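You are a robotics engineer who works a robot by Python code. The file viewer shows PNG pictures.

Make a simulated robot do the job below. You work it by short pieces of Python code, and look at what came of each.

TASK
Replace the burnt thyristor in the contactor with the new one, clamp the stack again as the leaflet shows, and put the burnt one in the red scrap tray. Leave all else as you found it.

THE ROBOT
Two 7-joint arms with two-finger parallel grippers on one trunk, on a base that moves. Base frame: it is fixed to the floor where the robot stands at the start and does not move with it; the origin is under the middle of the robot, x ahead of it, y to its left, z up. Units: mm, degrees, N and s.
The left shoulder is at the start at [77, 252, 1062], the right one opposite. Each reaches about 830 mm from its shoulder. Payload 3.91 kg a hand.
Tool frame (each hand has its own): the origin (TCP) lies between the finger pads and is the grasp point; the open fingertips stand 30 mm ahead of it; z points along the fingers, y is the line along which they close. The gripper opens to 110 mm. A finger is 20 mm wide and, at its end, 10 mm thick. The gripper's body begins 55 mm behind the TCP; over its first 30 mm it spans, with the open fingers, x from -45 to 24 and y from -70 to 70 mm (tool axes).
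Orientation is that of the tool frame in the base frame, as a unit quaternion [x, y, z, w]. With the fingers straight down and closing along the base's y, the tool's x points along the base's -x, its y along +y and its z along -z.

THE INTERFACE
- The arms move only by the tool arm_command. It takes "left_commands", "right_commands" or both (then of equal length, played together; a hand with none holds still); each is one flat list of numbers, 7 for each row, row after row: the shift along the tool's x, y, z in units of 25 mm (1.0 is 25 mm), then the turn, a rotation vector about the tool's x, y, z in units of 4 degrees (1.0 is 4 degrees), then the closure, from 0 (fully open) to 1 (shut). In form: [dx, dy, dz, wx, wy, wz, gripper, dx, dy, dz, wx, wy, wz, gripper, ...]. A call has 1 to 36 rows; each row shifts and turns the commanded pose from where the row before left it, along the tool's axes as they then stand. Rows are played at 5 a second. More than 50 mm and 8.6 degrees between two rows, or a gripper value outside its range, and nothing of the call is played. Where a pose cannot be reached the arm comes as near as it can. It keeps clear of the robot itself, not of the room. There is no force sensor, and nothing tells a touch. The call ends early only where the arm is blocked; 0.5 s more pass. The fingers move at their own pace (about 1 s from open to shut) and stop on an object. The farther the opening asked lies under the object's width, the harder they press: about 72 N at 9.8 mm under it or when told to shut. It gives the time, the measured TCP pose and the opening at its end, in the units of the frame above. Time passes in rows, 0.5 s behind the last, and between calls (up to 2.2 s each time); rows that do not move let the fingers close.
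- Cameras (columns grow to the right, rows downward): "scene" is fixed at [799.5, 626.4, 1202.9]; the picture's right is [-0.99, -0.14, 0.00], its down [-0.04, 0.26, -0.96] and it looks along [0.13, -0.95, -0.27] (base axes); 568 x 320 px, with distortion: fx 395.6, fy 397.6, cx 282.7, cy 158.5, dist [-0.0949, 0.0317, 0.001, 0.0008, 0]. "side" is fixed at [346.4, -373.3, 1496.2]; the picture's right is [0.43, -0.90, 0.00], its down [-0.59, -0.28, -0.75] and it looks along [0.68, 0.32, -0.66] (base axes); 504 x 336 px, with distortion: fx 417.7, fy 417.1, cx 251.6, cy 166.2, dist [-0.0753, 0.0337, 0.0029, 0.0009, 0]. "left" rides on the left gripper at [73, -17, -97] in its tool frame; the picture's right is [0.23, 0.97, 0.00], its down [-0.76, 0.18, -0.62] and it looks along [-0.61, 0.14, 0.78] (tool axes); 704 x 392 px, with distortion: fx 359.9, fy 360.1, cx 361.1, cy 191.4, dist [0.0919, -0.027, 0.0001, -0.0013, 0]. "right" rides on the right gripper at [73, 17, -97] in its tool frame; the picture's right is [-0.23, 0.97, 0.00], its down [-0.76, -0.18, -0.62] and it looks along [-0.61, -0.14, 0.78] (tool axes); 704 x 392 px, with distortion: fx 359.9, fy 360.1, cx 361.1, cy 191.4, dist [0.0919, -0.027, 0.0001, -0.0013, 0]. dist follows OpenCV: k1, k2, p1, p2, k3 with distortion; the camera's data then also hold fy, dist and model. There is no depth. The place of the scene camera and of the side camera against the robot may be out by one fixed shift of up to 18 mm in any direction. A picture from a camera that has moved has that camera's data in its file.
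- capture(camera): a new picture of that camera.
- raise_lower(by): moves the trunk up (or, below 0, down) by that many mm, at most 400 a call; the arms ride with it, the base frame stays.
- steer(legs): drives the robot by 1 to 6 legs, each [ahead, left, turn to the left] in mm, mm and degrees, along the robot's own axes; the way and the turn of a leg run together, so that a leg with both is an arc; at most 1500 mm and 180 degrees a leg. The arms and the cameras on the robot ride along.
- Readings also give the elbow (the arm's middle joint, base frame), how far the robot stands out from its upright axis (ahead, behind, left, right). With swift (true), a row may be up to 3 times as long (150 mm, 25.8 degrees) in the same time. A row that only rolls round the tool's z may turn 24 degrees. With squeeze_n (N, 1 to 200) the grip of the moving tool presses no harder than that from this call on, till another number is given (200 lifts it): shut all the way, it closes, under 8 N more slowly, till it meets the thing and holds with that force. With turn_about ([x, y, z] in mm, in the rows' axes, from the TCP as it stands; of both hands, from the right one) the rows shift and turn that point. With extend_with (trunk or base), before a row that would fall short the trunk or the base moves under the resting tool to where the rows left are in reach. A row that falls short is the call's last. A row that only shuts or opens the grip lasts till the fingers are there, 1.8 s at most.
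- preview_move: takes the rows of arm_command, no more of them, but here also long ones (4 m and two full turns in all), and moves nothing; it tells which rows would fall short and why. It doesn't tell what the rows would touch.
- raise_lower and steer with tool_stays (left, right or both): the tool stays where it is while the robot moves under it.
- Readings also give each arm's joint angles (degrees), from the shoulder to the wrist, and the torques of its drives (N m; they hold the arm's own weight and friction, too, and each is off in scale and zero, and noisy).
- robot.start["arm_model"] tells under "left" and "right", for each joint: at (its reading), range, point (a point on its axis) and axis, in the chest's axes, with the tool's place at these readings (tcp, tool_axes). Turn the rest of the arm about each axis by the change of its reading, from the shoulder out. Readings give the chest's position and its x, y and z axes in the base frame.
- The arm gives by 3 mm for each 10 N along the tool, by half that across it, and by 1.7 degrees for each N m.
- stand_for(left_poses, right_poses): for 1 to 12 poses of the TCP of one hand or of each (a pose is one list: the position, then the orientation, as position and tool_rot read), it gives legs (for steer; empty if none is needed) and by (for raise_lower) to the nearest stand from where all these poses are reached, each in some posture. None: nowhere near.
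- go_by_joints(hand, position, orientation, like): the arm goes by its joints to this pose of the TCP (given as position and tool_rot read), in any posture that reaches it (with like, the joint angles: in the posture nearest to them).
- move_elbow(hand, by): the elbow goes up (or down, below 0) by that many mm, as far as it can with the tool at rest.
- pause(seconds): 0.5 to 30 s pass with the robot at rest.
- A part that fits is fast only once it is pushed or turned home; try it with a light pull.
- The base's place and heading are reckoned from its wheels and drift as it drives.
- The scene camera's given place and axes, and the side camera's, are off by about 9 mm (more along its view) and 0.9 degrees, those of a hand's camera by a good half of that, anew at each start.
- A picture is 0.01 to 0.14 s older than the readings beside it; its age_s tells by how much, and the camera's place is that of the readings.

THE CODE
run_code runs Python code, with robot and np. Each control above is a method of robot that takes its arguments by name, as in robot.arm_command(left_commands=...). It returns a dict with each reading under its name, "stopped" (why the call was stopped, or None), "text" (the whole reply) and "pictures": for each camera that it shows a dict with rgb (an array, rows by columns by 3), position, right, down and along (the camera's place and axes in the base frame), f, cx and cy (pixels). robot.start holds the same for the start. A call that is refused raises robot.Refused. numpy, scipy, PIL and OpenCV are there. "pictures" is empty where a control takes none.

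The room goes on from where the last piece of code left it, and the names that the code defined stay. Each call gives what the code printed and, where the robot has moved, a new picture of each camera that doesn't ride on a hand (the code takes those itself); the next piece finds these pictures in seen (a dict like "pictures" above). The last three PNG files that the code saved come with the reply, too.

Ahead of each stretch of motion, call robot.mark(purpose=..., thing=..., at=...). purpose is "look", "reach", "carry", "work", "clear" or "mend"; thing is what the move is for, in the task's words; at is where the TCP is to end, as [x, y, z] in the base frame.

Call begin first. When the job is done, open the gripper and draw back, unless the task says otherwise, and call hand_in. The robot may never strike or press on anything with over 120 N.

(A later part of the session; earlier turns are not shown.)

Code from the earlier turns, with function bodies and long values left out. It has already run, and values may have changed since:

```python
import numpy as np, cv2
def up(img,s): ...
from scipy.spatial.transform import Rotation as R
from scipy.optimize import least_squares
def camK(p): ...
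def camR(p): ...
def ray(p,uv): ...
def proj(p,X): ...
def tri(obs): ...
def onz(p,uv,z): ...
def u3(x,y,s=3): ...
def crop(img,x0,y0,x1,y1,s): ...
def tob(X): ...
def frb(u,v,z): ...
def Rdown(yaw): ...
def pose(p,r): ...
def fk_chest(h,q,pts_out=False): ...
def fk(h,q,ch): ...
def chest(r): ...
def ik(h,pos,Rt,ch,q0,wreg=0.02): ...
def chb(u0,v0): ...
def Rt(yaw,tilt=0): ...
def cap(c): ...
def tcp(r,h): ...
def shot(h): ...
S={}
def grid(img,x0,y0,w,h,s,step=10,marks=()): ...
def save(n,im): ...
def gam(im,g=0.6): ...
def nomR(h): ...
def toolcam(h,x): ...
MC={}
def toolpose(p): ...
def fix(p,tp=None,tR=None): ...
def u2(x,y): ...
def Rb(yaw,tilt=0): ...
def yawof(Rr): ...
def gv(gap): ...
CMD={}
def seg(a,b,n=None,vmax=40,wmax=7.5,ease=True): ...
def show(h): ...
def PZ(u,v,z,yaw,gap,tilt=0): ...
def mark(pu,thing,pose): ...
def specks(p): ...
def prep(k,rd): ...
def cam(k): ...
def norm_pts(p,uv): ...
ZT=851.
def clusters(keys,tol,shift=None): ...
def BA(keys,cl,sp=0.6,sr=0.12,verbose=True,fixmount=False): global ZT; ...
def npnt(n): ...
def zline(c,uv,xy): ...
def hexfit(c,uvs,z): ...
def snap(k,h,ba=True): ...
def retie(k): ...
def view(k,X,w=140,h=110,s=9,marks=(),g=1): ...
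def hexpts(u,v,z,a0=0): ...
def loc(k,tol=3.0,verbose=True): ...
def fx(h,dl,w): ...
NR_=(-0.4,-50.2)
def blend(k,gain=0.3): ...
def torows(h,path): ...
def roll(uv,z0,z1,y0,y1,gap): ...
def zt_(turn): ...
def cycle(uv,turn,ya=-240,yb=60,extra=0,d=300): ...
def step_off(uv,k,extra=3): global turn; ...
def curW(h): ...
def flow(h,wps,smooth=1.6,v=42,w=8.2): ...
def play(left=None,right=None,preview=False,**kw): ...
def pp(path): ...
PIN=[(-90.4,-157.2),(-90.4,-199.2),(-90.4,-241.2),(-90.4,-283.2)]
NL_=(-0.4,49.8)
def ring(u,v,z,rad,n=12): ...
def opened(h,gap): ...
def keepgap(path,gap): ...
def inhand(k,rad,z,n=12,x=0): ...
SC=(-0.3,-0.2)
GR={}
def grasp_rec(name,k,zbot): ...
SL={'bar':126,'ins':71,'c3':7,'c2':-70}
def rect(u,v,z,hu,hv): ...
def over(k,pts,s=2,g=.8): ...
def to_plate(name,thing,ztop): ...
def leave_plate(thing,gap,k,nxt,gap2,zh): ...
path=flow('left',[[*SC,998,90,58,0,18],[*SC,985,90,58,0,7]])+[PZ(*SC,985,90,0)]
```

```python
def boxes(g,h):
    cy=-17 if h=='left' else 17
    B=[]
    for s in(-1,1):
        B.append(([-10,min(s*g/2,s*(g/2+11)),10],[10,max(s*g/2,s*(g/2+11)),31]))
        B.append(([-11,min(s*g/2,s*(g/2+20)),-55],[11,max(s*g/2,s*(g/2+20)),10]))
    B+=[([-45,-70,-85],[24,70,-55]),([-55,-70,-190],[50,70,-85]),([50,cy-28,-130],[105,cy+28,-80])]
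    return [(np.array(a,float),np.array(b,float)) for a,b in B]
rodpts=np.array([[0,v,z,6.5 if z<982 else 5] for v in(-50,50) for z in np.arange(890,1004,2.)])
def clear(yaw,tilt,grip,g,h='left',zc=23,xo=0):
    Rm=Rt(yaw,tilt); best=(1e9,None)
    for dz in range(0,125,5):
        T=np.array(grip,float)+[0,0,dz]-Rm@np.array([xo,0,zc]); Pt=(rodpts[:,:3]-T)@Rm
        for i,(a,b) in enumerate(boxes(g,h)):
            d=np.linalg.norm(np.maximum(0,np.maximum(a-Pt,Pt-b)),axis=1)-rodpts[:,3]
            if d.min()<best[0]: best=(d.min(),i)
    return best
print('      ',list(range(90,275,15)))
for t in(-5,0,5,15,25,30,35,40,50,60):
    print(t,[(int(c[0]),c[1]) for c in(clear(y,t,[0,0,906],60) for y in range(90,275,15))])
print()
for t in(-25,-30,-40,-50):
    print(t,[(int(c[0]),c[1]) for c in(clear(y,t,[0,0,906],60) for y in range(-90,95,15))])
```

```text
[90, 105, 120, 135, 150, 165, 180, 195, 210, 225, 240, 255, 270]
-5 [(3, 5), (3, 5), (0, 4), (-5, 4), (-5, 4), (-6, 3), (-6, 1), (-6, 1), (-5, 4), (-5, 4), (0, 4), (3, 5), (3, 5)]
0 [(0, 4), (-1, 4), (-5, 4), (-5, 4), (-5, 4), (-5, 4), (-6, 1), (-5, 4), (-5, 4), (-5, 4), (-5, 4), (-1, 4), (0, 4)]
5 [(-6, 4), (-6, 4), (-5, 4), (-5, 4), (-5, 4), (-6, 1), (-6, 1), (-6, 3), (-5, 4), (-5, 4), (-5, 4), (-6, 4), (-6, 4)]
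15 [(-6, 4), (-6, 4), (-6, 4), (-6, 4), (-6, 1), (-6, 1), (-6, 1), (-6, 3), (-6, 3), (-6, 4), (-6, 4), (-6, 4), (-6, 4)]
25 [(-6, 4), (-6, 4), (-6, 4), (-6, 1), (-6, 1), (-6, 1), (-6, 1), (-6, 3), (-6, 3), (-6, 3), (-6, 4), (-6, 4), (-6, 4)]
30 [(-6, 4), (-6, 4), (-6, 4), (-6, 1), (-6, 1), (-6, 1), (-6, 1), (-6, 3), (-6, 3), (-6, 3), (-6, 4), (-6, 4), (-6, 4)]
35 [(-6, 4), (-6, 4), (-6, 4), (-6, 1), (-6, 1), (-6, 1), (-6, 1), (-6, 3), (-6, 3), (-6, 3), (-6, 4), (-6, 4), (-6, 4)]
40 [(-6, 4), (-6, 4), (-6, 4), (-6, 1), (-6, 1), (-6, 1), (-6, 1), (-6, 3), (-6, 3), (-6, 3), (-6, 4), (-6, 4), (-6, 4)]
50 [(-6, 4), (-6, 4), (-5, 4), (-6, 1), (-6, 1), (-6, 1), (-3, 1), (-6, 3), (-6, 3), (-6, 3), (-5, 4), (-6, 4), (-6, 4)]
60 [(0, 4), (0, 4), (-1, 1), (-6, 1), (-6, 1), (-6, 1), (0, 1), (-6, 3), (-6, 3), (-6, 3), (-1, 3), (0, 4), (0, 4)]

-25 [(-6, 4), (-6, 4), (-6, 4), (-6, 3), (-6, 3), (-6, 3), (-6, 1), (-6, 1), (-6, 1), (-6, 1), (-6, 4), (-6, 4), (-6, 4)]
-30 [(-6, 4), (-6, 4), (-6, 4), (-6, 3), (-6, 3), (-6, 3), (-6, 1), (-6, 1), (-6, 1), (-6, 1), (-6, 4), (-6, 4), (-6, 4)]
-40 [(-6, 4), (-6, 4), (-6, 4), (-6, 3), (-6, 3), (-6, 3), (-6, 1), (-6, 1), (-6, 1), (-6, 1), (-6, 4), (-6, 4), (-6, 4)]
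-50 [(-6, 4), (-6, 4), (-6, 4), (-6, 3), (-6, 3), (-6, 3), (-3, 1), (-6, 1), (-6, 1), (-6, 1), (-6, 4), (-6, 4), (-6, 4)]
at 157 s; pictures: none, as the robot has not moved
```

```python
mark('clear','top cooler',CMD['left'])
r=play(left=opened('left',58),quiet=True)
snap('L13','left'); loc('L13')
b=tob(CMD['left'][0])
pl=keepgap(flow('left',[[b[0],b[1],b[2]+25,90,58,0,18],[0,235,1030,90,58,0,25]]),58)
pr=flow('right',[[-80,-200,1045,-10,66],[-10,-30,1060,45,68],[*SC,1030,60,68,0,20]])
play(left=pl,right=pr,preview=True)
mark('reach','good thyristor',pr[-1])
r=play(left=pl,right=pr)
snap('R27','right'); loc('R27')
save('a.png',over('R27',ring(*SC,953,17,24)+ring(*SC,949,26,24)+[frb(*NL_,1003),frb(*NR_,1003)],4)[:900,900:2000])
save('b.png',grid(gam(S['L12']['rgb'],1.2),300,115,110,95,10,marks=proj(toolcam('left',MC['left']),[[18*np.cos(a)-.2,18*np.sin(a),17.4] for a in np.arange(16)*np.pi/8]+[[-18.2,0,17.4+d] for d in(1,2,3)])))
```

```text
L13 n 3 at [  3.96 249.4  896.38] err [ 0.96 -0.6   1.02] yaw 90.1 rot [-0.02  0.02  0.06] e [ 0.22 -0.13 -0.27 -0.02 -0.03 -0.01]
15 rows: every row is in reach
left t 161.1 cmd [  -0.  235. 1030.] rd-cmd [ 1.  -0.4  0. ] fk-cmd [ 0.2 -0.7  1.2] yaw 90.1 rot [0.  0.  0.1] gap 57.4 q [112, 53, -97, 115, -88, 86, -30] tq [16.32, -0.15, 8.81, 0.01, 0.09, -0.22, 0.12]
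right t 161.1 cmd [  -0.3   -0.2 1030. ] rd-cmd [ 0.4 -2.3  0.3] fk-cmd [-0.4 -1.8  1.2] yaw 60.1 rot [ 0.14 -0.08  0.08] gap 67.8 q [109, 13, -92, 98, -88, 88, -153] tq [13.81, -0.57, 8.07, -0.04, 0.1, 0.2, -0.02]
R27 n 19 at [   0.05   -1.95 1031.18] err [ 0.35 -1.75  1.18] yaw 60.1 rot [ 0.12 -0.14  0.08] e [ 0.01 -0.07  0.19  0.   -0.04 -0.05]
at 161 s; pictures: scene, side, a.png, b.png
```

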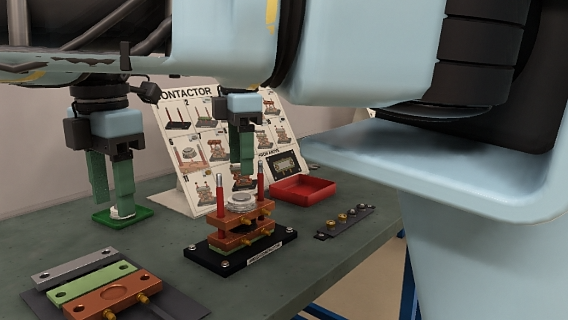

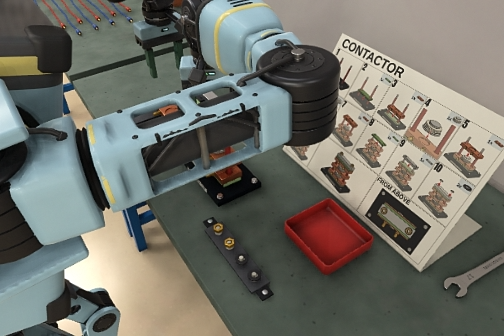

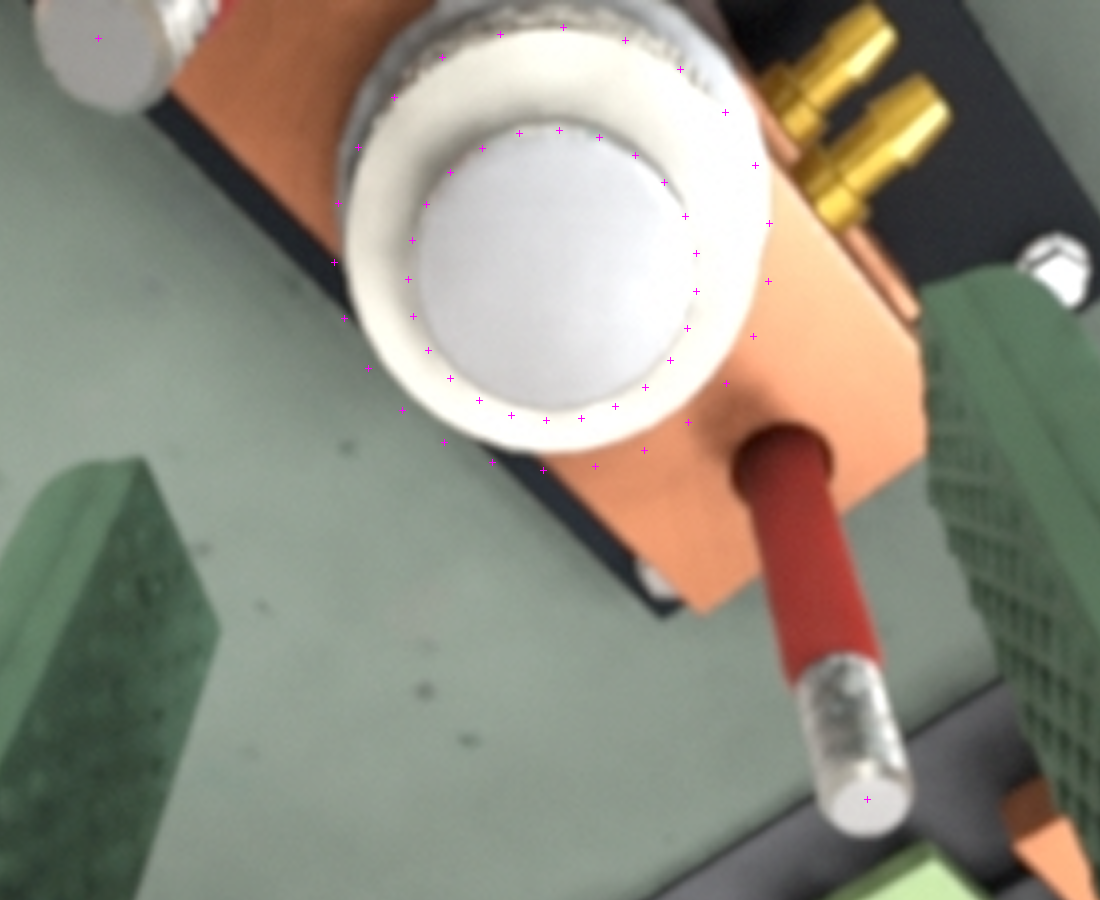

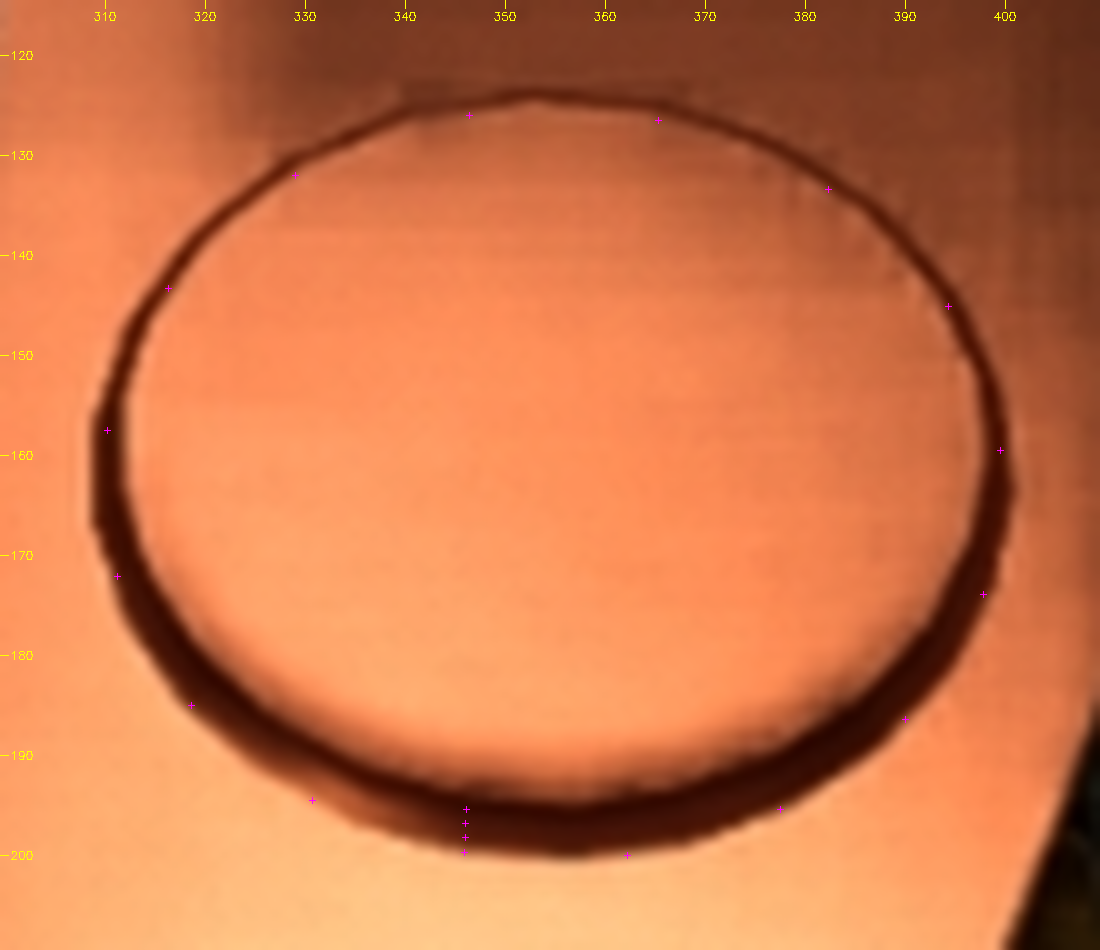

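```python
def avgcap(c,n=4):
    ps=[cap(c) for _ in range(n)]; p=dict(ps[0]); p['rgb']=np.mean([q['rgb'] for q in ps],0).round().astype(np.uint8); return p
scn=avgcap('scene')
save('a.png',grid(gam(scn['rgb'],.8),175,150,130,135,10))
sp3=[(frb(-.2,49.7,1003.2),(219,174.3)),(frb(-.4,-50,1003.1),(260,161.6)),(frb(135.7,249.5,859.3),u3(230,815)),(frb(*PIN[0],870),u3(993,671)),(frb(*PIN[3],870),u3(1087,615)),(frb(293.8,78.7,878),u3(366,616)),
(frb(144.6,334.4,853),u3(59,884)),(frb(143.7,164.5,853),u3(364,760)),(frb(-104.2,165.3,853),u3(634,937))]
X=np.array([a for a,b in sp3]);uv=np.array([b for a,b in sp3])
def adj(p,x):
    q=dict(p);Rm=R.from_rotvec(np.radians(x[3:6])).as_matrix()@camR(p);q.update(position=p['position']+x[:3],right=Rm[0],down=Rm[1],along=Rm[2]);return q
o=least_squares(lambda x:(proj(adj(scn,x),X)-uv).ravel(),np.zeros(6));print(o.x.round(2),o.fun.round(1));SX=o.x
def scene(n=3): return adj(avgcap('scene',n),SX)
sc2=adj(scn,SX)
m=ring(*SC,951,17,16)+ring(*SC,947,25,16)+[frb(a,b,z) for a,b in((-25,62),(-25,-62),(25,62)) for z in(928.5,912.5,890,874)]+[frb(-.2,49.7,1003.2),frb(-.4,-50,1003.1)]
save('b.png',grid(gam(scn['rgb'],.8),195,155,95,105,13,marks=proj(sc2,m)))
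```

```text
[-10.76   9.25   3.3    0.27  -0.39   0.1 ] [-0.1  0.3  0.1  0.2 -0.3 -0.7  0.2 -0.3 -0.2 -0.3 -0.   0.3 -0.1 -0.1  0.4  0.3  0.   0.2]
at 161 s; pictures: a.png, b.png
```

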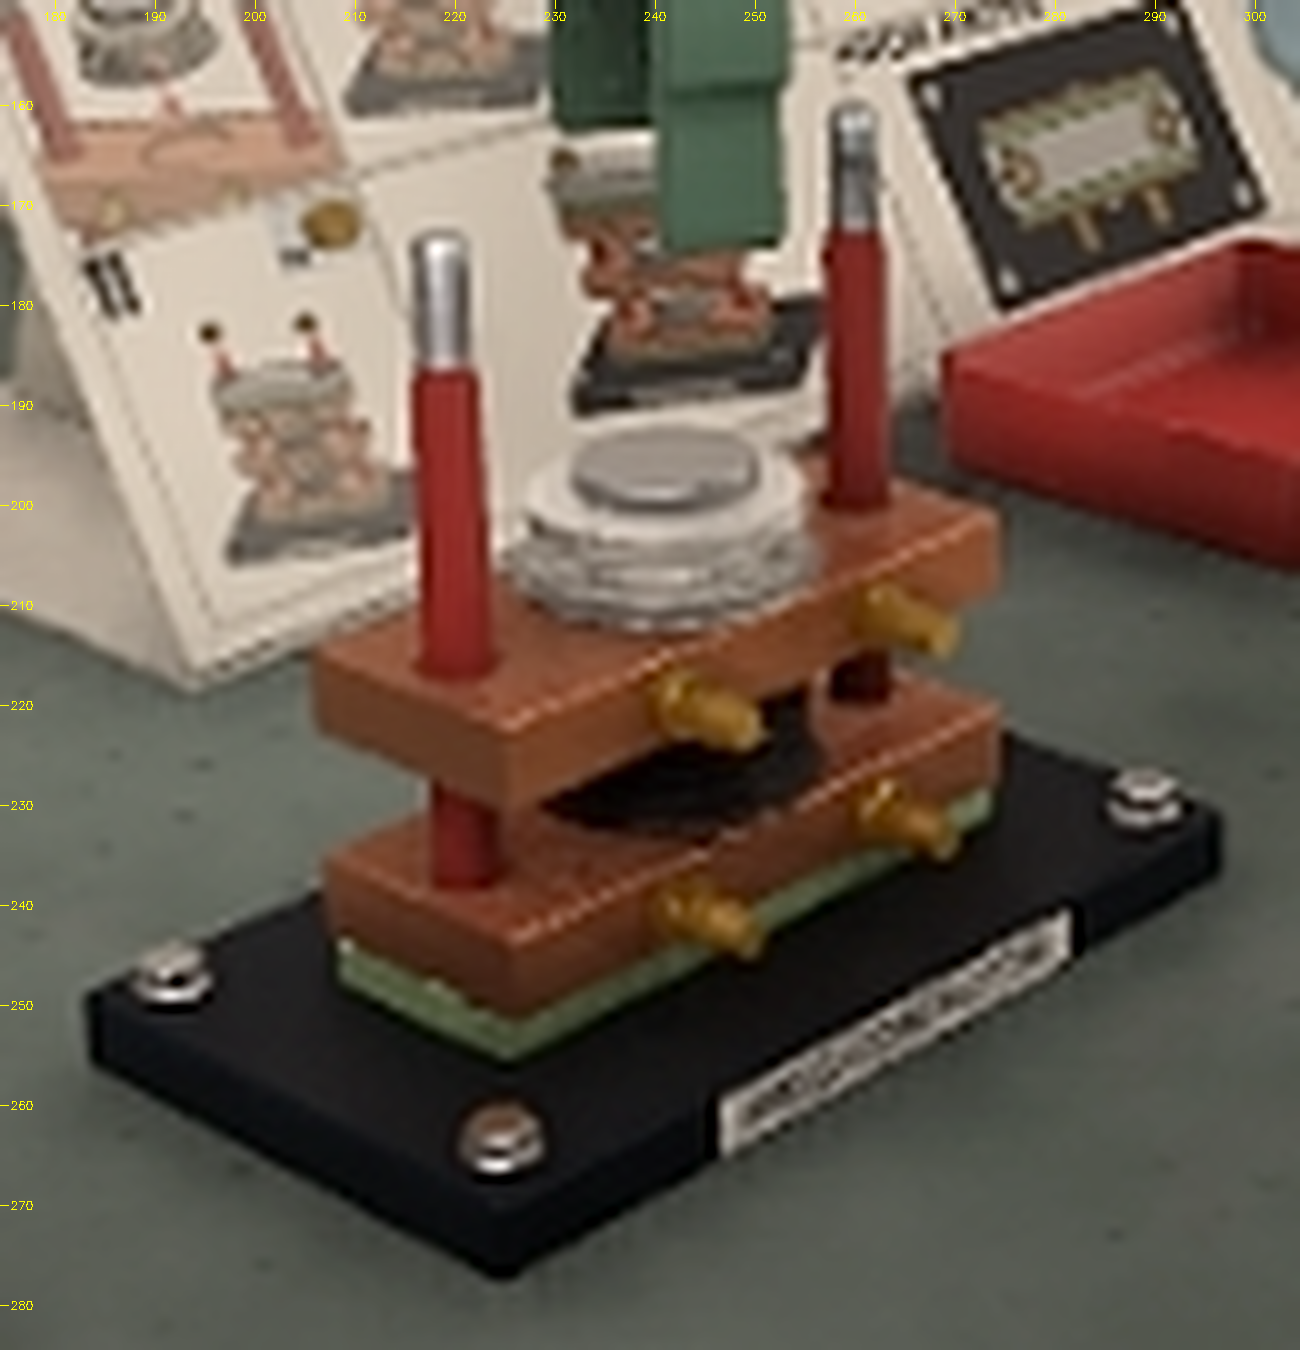

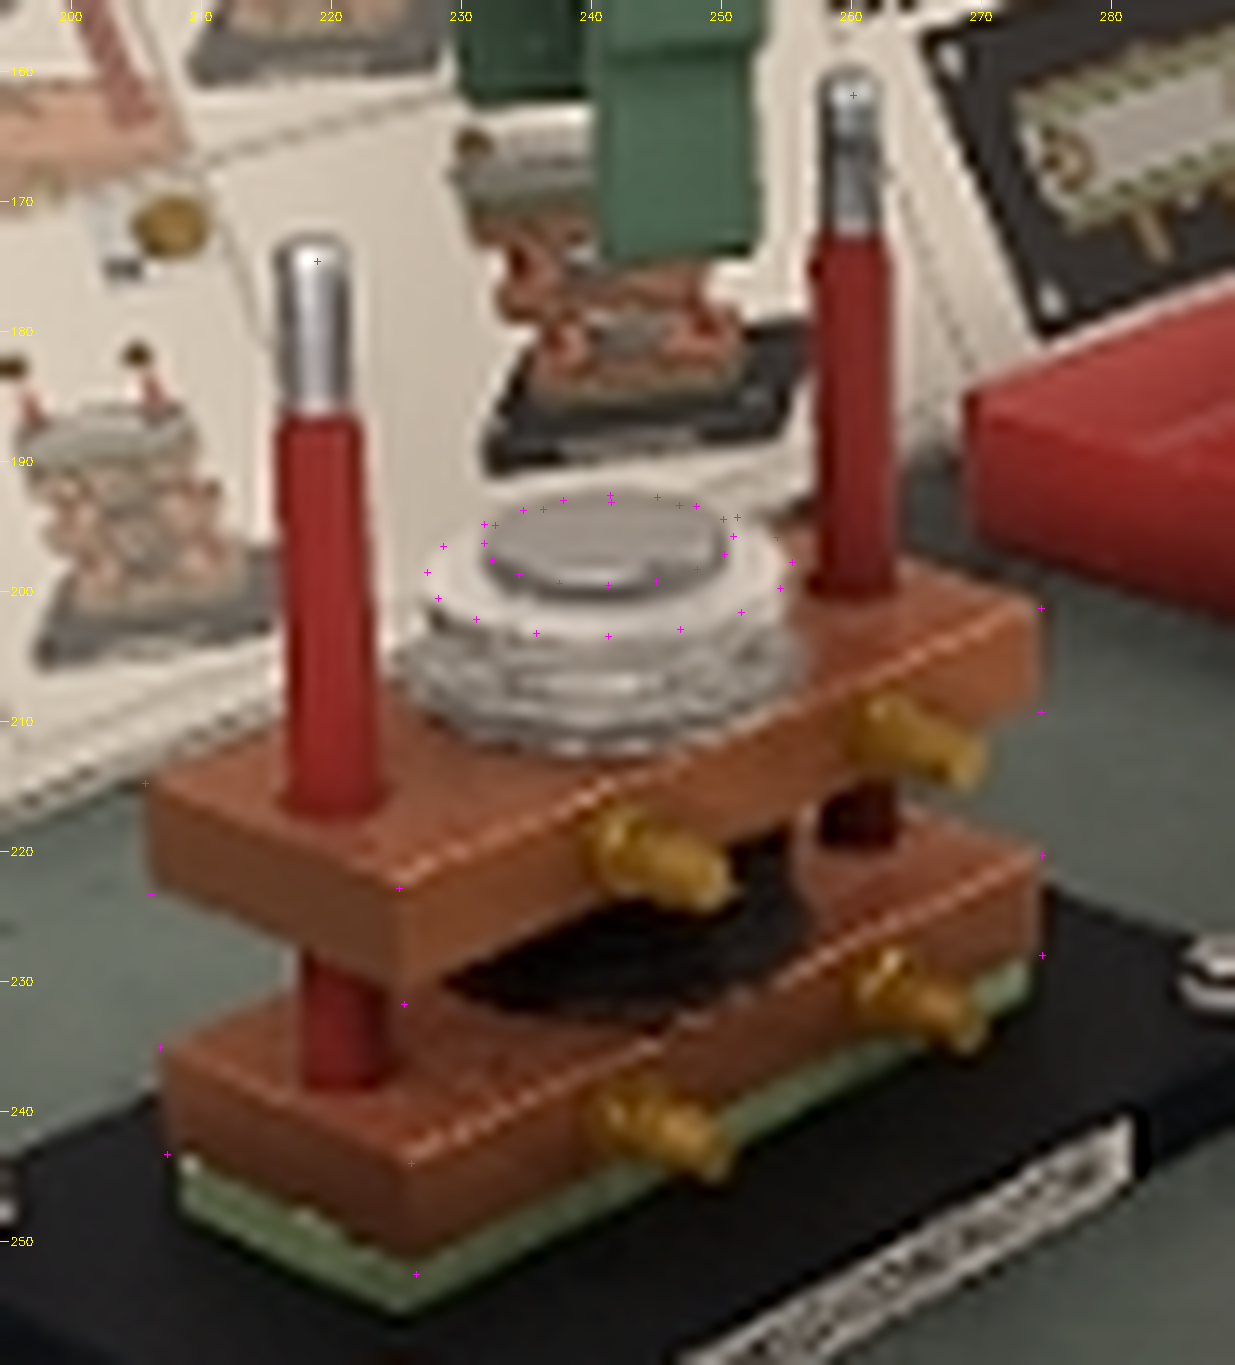

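```python
blend('R27',0.75)
TG=(-0.6,-0.8)
path=flow('right',[[*TG,980,60,64,0,20],[*TG,966.8,60,62,0,7]])+[PZ(*TG,966.8,60,0)]
mark('reach','good thyristor',path[-1])
r=play(right=path,squeeze_n=45)
snap('R28','right'); loc('R28')
save('a.png',over('R28',ring(*TG,951.3,17,24)+ring(*TG,947,25,24)+[frb(*NL_,1003),frb(*NR_,1003)],4)[:1000,900:2000])
save('b.png',crop(cap('scene')['rgb'],195,155,290,245,11))
```

```text
right t 163.8 cmd [ -0.6  -0.8 966.8] rd-cmd [-0.4  0.3 -0.4] fk-cmd [-1.2  1.1  1.2] yaw 60.1 rot [-0.03  0.11  0.11] gap 48.7 q [103, 12, -97, 97, -94, 83, -153] tq [13.8, -0.42, 7.76, 0.85, 0.07, 0.15, -0.04]
R28 n 12 at [ -1.06  -0.25 967.18] err [-0.46  0.55  0.38] yaw 60.1 rot [-0.    0.08  0.11] e [-0.01 -0.29 -0.31 -0.03  0.02 -0.04]
at 164 s; pictures: scene, side, a.png, b.png
```

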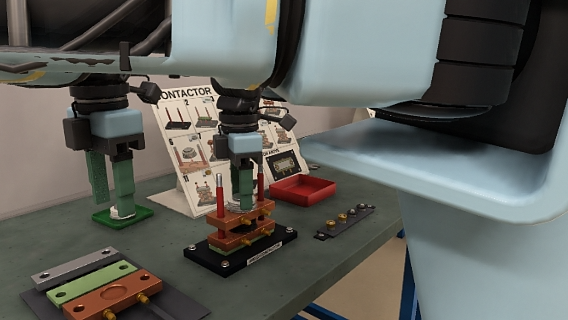

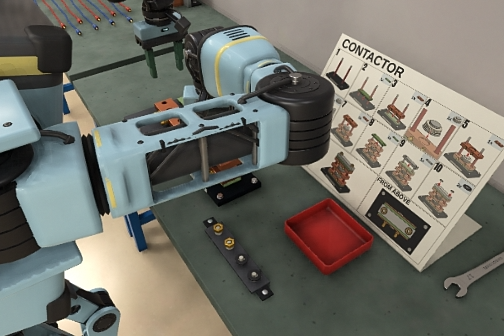

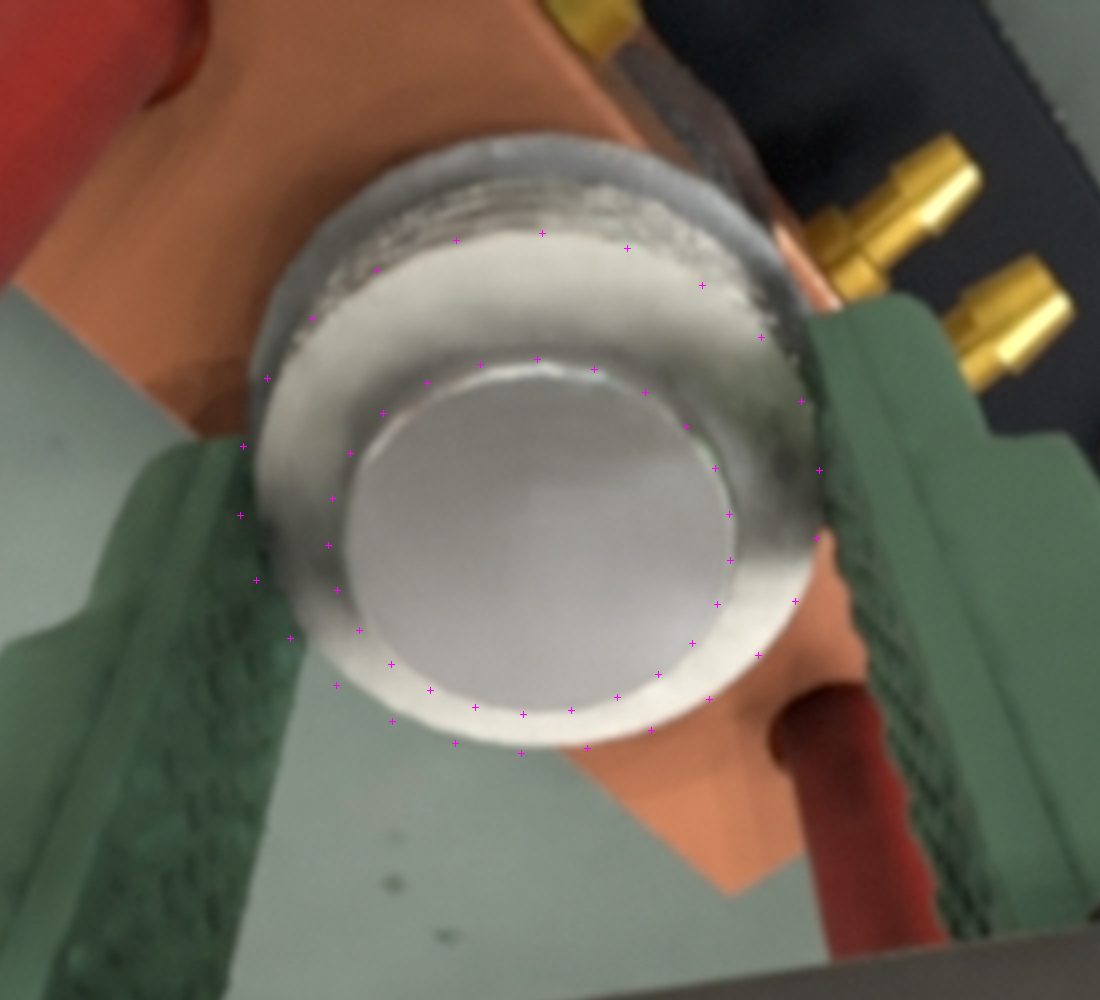

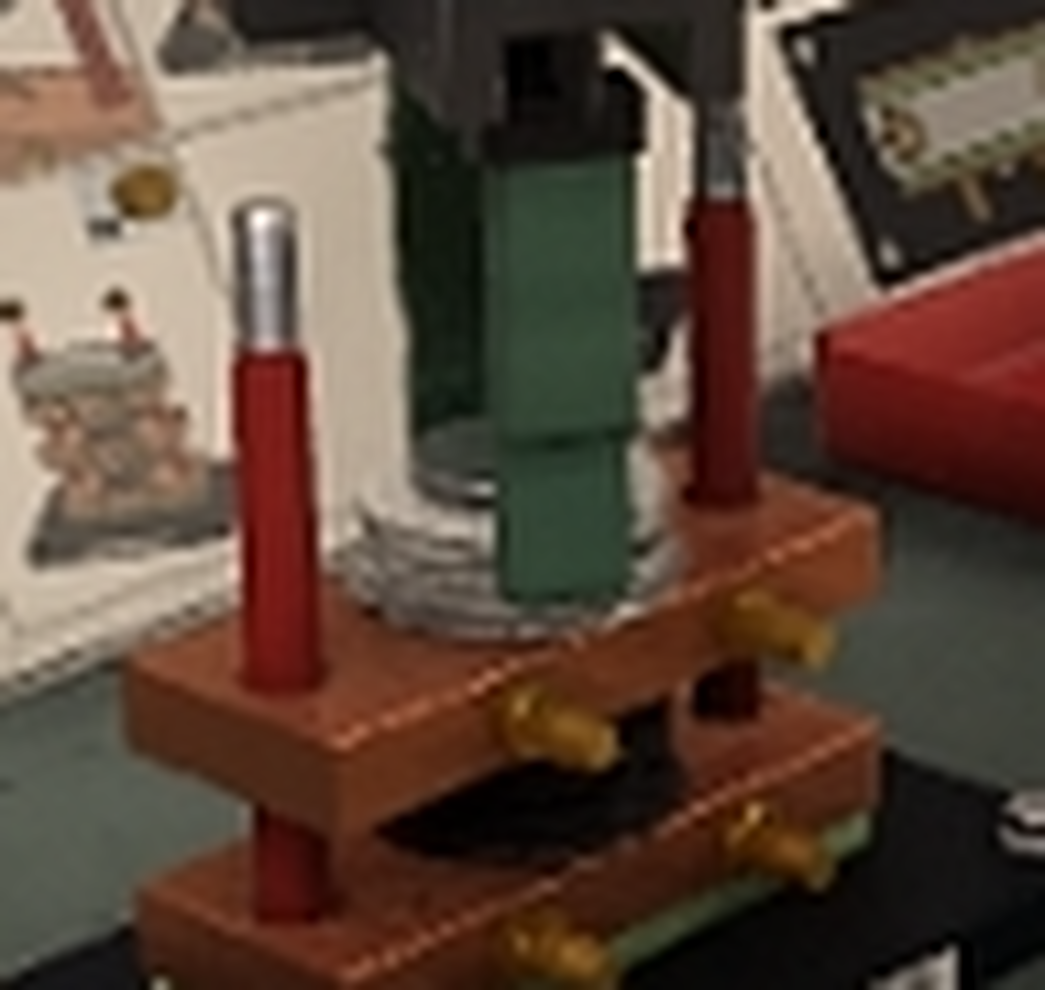

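```python
grasp_rec('good','R28',925.5)
blend('R28',0.5)
b=tob(CMD['right'][0]); GP=(-10,-155); zs=ZT+GR['good']['zb']
path=flow('right',[[b[0],b[1],980,60,0,0,8],[b[0],b[1],1056,60,0,0,30],[-4,-25,1068,57,0],[-10,-125,1062,45,0],[*GP,1000,40,0],[*GP,zs+14,40,0,0,32],[*GP,zs,40,0,0,5]])
play(right=path,preview=True)
mark('carry','good thyristor',path[-1])
r=play(right=path)
snap('R29','right'); loc('R29')
save('a.png',up(S['R29']['rgb'],2))
sc2=scene(); save('b.png',grid(gam(sc2['rgb'],.8),270,170,70,65,14,marks=proj(sc2,ring(*GP,ZT+25.8,17,16))))
```

```text
good {'k': 'R28', 'at': array([ -1.0577518 ,  -0.24780085, 967.17743757]), 'zb': np.float64(41.67743757292999)}
17 rows: every row is in reach
right t 167.5 cmd [ -10.  -155.   891.4] rd-cmd [-0.3  0.5  1.2] fk-cmd [-0.9 -0.3 -0.3] yaw 39.8 rot [ 0.12 -0.11 -0.23] gap 48.7 q [97, 37, -102, 112, -105, 76, -140] tq [12.26, 1.29, 7.06, 2.92, 0.13, 0.23, -0.04]
R29 n 3 at [ -10.21 -155.06  891.92] err [-0.21 -0.06  0.55] yaw 39.8 rot [ 0.13 -0.21 -0.18] e [-0.07 -0.54  0.11 -0.03 -0.01 -0.01]
at 167 s; pictures: scene, side, a.png, b.png
```

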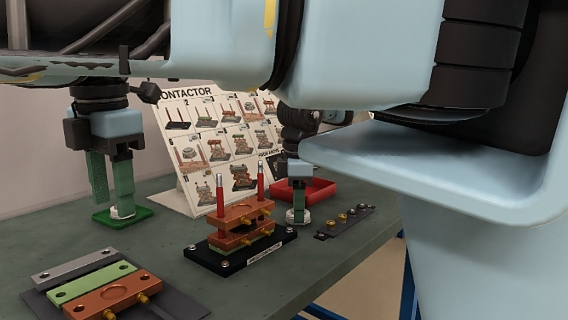

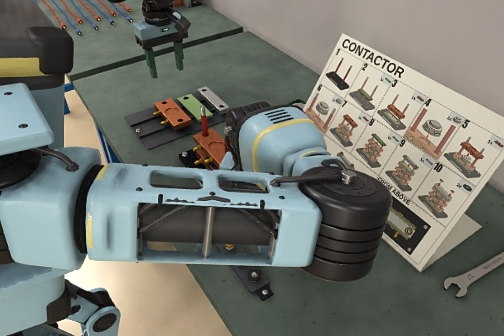

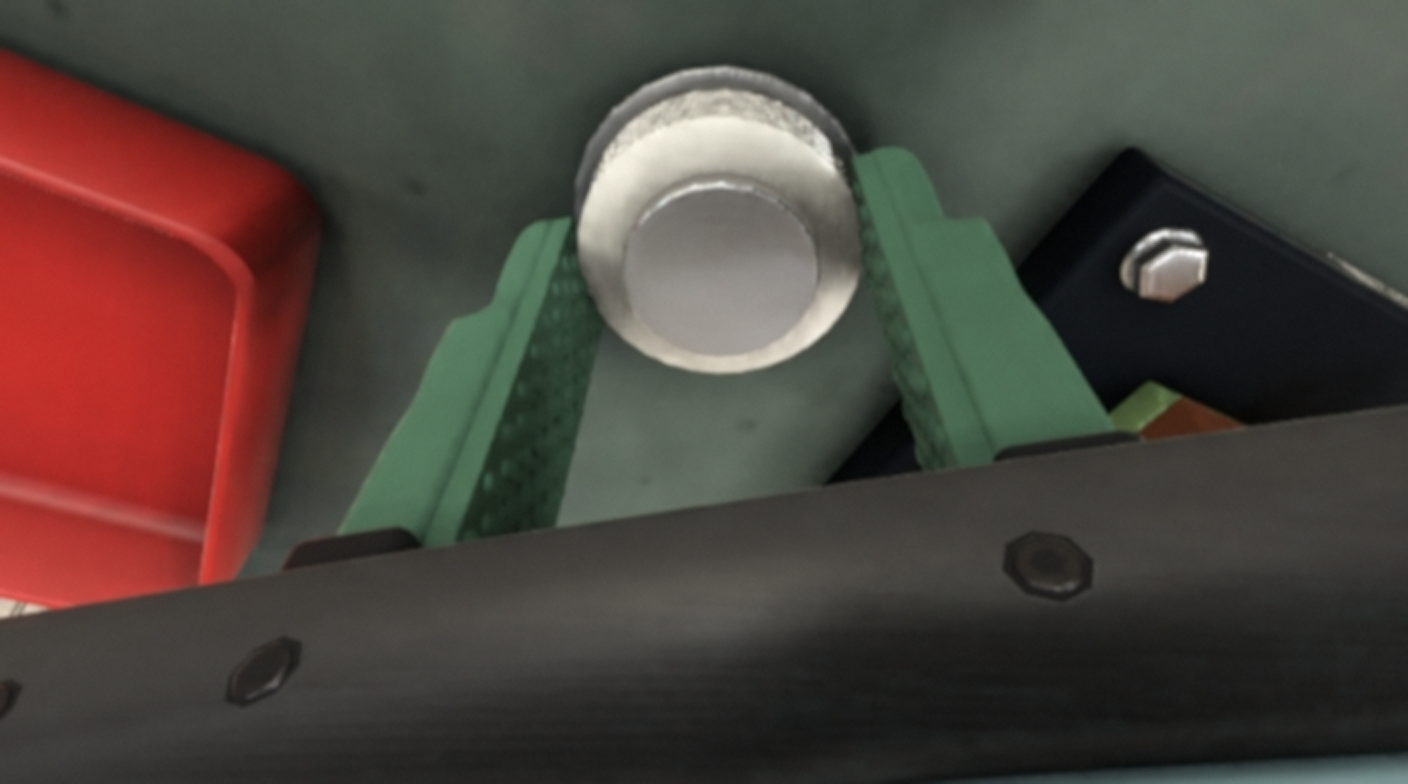

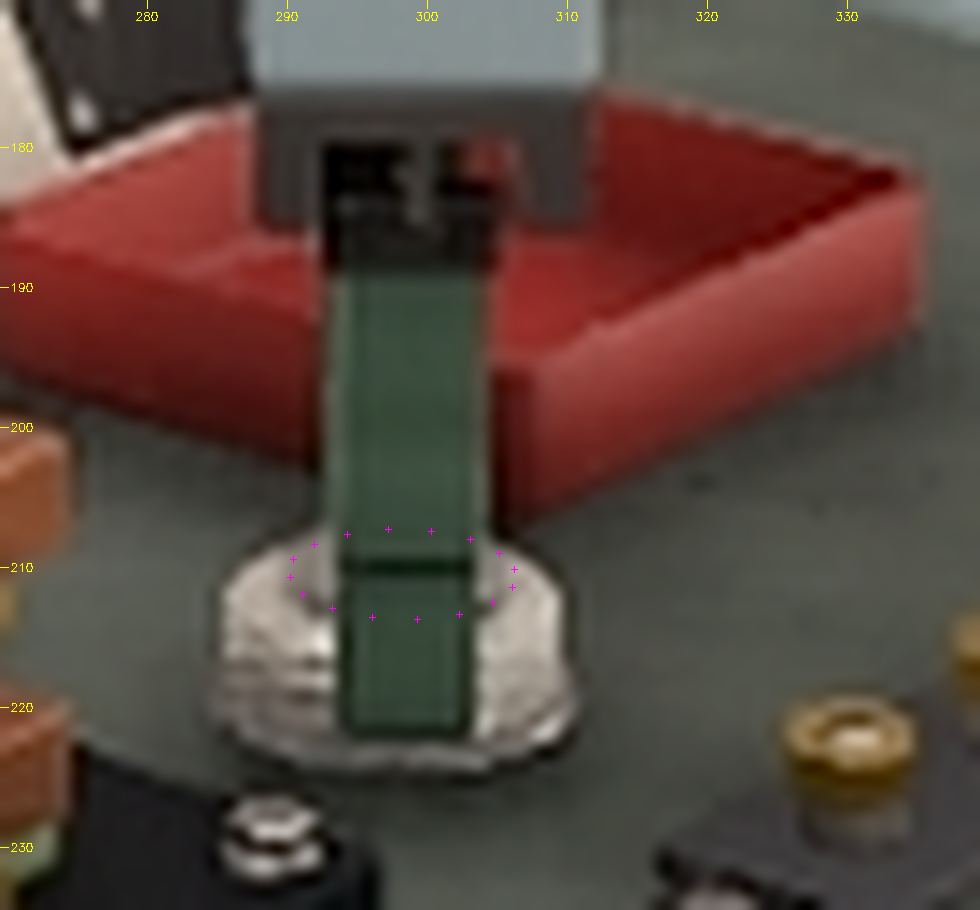

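```python
blend('R29',1.0)
b=tob(CMD['right'][0])
path=[PZ(b[0],b[1],zs-0.6,40,0),PZ(b[0],b[1],zs-0.6,40,0),PZ(b[0],b[1],zs-0.6,40,62)]
mark('clear','good thyristor',path[-1])
r=play(right=path)
snap('R30','right'); loc('R30'); blend('R30',0.3)
save('a.png',np.hstack([grid(S['R29']['rgb'],280,25,160,170,5),grid(S['R30']['rgb'],280,25,160,170,5)]))
pr=keepgap(flow('right',[[b[0],b[1],zs+30,40,62,0,18],[-25,-210,990,10,66],[-50,-290,1010,-50,66]]),62)
MCp=(-0.3,-3.5)
pl=flow('left',[[0,130,1062,90,60,0,20],[0,15,1062,90,60,0,20],[*MCp,1020,90,60,0,14]])
print(len(pr),len(pl)); play(left=pl,right=pr,preview=True)
mark('reach','middle cooler',pl[-1])
r=play(left=pl,right=pr)
snap('L14','left'); loc('L14')
save('b.png',over('L14',rect(*SC,928.5,25,62)+ring(*SC,928.5,18.3,16)+[frb(*NL_,1003),frb(*NR_,1003)],3)[:900,600:1600])
```

```text
right t 168.3 cmd [ -10.2 -155.1  890.8] rd-cmd [ 0.3 -1.2 -0.9] fk-cmd [-0.2 -0.6 -1.3] yaw 39.8 rot [-0.24  0.21 -0.23] gap 62.6 q [97, 37, -103, 112, -105, 76, -140] tq [12.21, 1.33, 7.31, 2.75, 0.03, 0.06, -0.04]
R30 n 3 at [ -10.24 -155.59  889.74] err [-0.03 -0.53 -1.02] yaw 39.8 rot [-0.2   0.22 -0.18] e [-0.24  0.45 -0.04  0.02 -0.01  0.  ]
15 17
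17 rows: every row is in reach
left t 172.1 cmd [  -0.3   -3.5 1020. ] rd-cmd [-0.1 -1.2 -1.1] fk-cmd [-0.4 -1.  -0. ] yaw 90.1 rot [ 0.06 -0.1   0.1 ] gap 59.7 q [111, 15, -96, 100, -87, 84, -7] tq [19.87, -0.16, 9.31, -0.37, 0.06, -0.18, 0.03]
right t 172.1 cmd [ -50. -290. 1010.] rd-cmd [-0.3  1.1  1.7] fk-cmd [-1.  -0.3  1.3] yaw -49.8 rot [-0.4  -0.11  0.23] gap 65.8 q [107, 65, -94, 130, -93, 87, -64] tq [9.84, 0.31, 6.89, 0.82, 0.02, 0.12, -0.03]
L14 n 24 at [  -0.12   -3.8  1019.69] err [ 0.18 -0.3  -0.31] yaw 90.1 rot [ 0.06 -0.15  0.1 ] e [ 0.4   0.17 -0.5  -0.02 -0.06 -0.03]
at 172 s; pictures: scene, side, a.png, b.png
```

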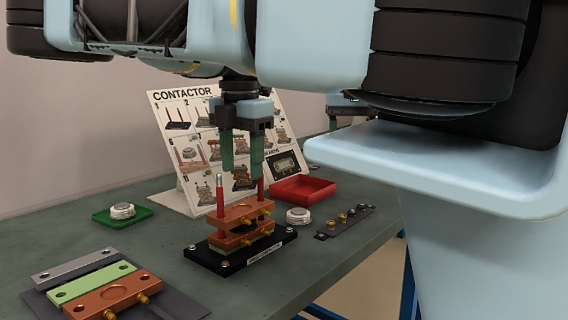

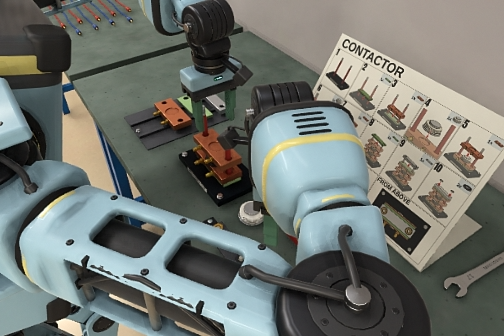

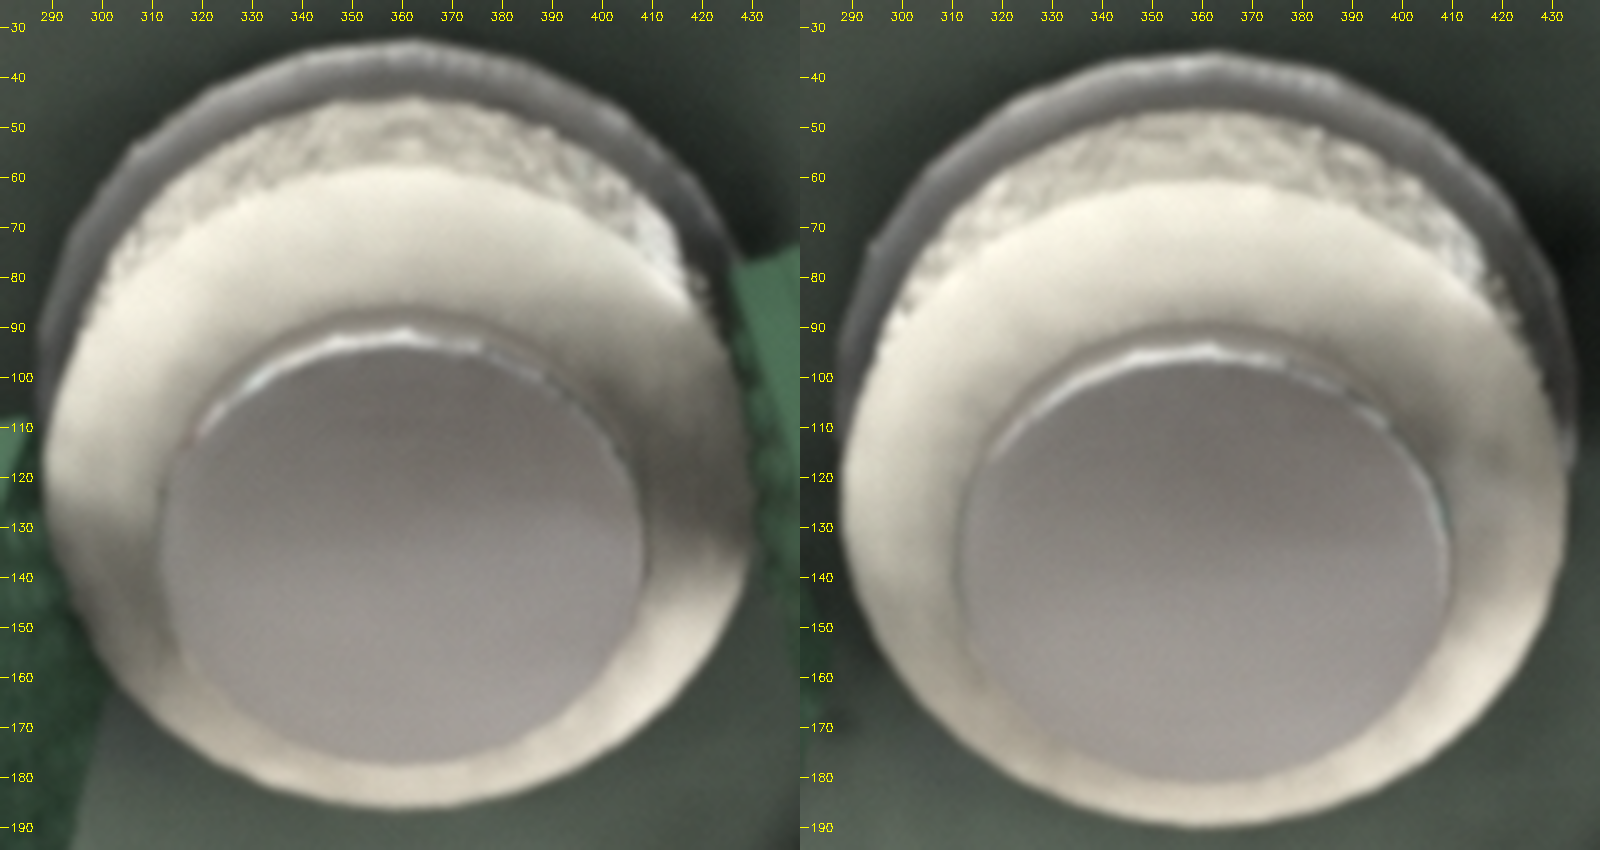

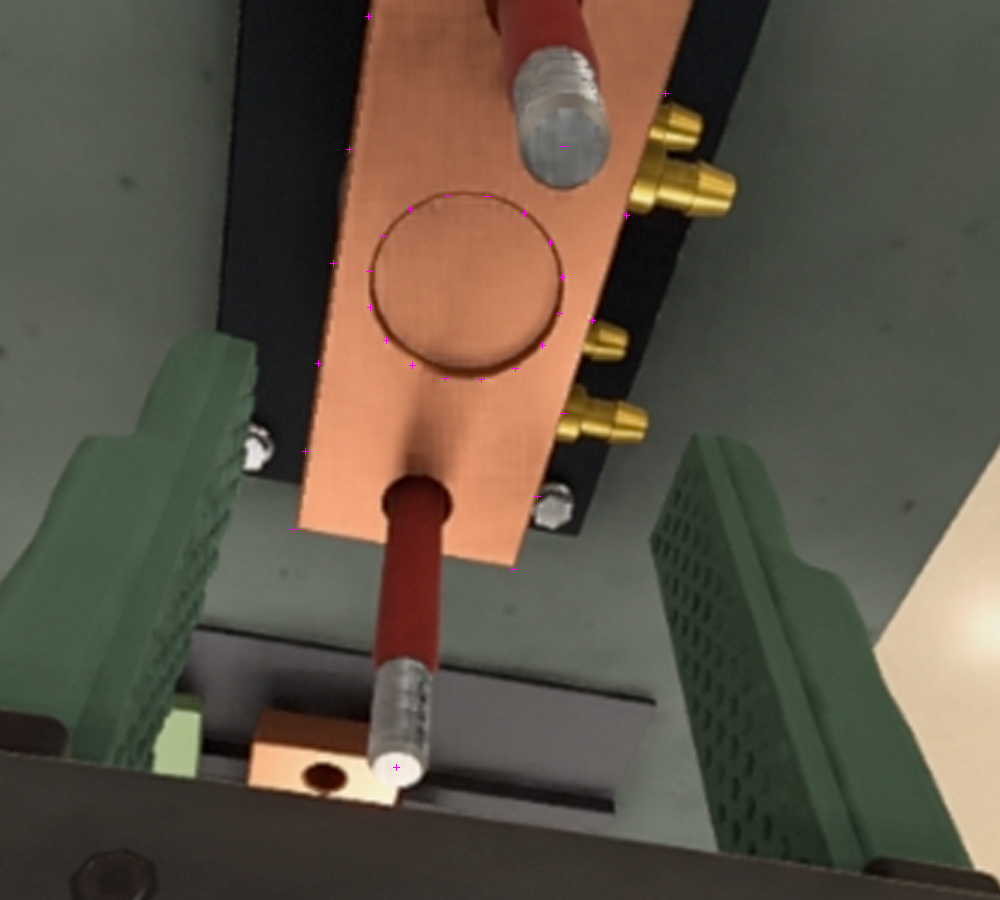

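```python
blend('L14',0.7)
path=flow('left',[[*MCp,964,90,60,0,22],[*MCp,949.5,90,60,0,6]])+[PZ(*MCp,949.5,90,0)]
mark('reach','middle cooler',path[-1])
r=play(left=path)
snap('L15','left'); loc('L15')
save('a.png',up(S['L15']['rgb'],2))
save('b.png',crop(gam(cap('scene')['rgb'],.7),190,135,295,245,10))
```

```text
left t 174.7 cmd [ -0.3  -3.5 949.5] rd-cmd [0.5 1.3 0.9] fk-cmd [ 0.  -1.5  1.1] yaw 90.1 rot [ 0.11 -0.2   0.1 ] gap 49.5 q [104, 14, -101, 98, -94, 79, -7] tq [19.13, -0.05, 8.87, 0.41, 0.07, -0.19, 0.07]
L15 n 21 at [  0.09  -3.76 950.09] err [ 0.39 -0.26  0.59] yaw 90.0 rot [ 0.01 -0.16  0.04] e [-0.01 -0.03 -0.17 -0.05 -0.01 -0.03]
at 175 s; pictures: scene, side, a.png, b.png
```

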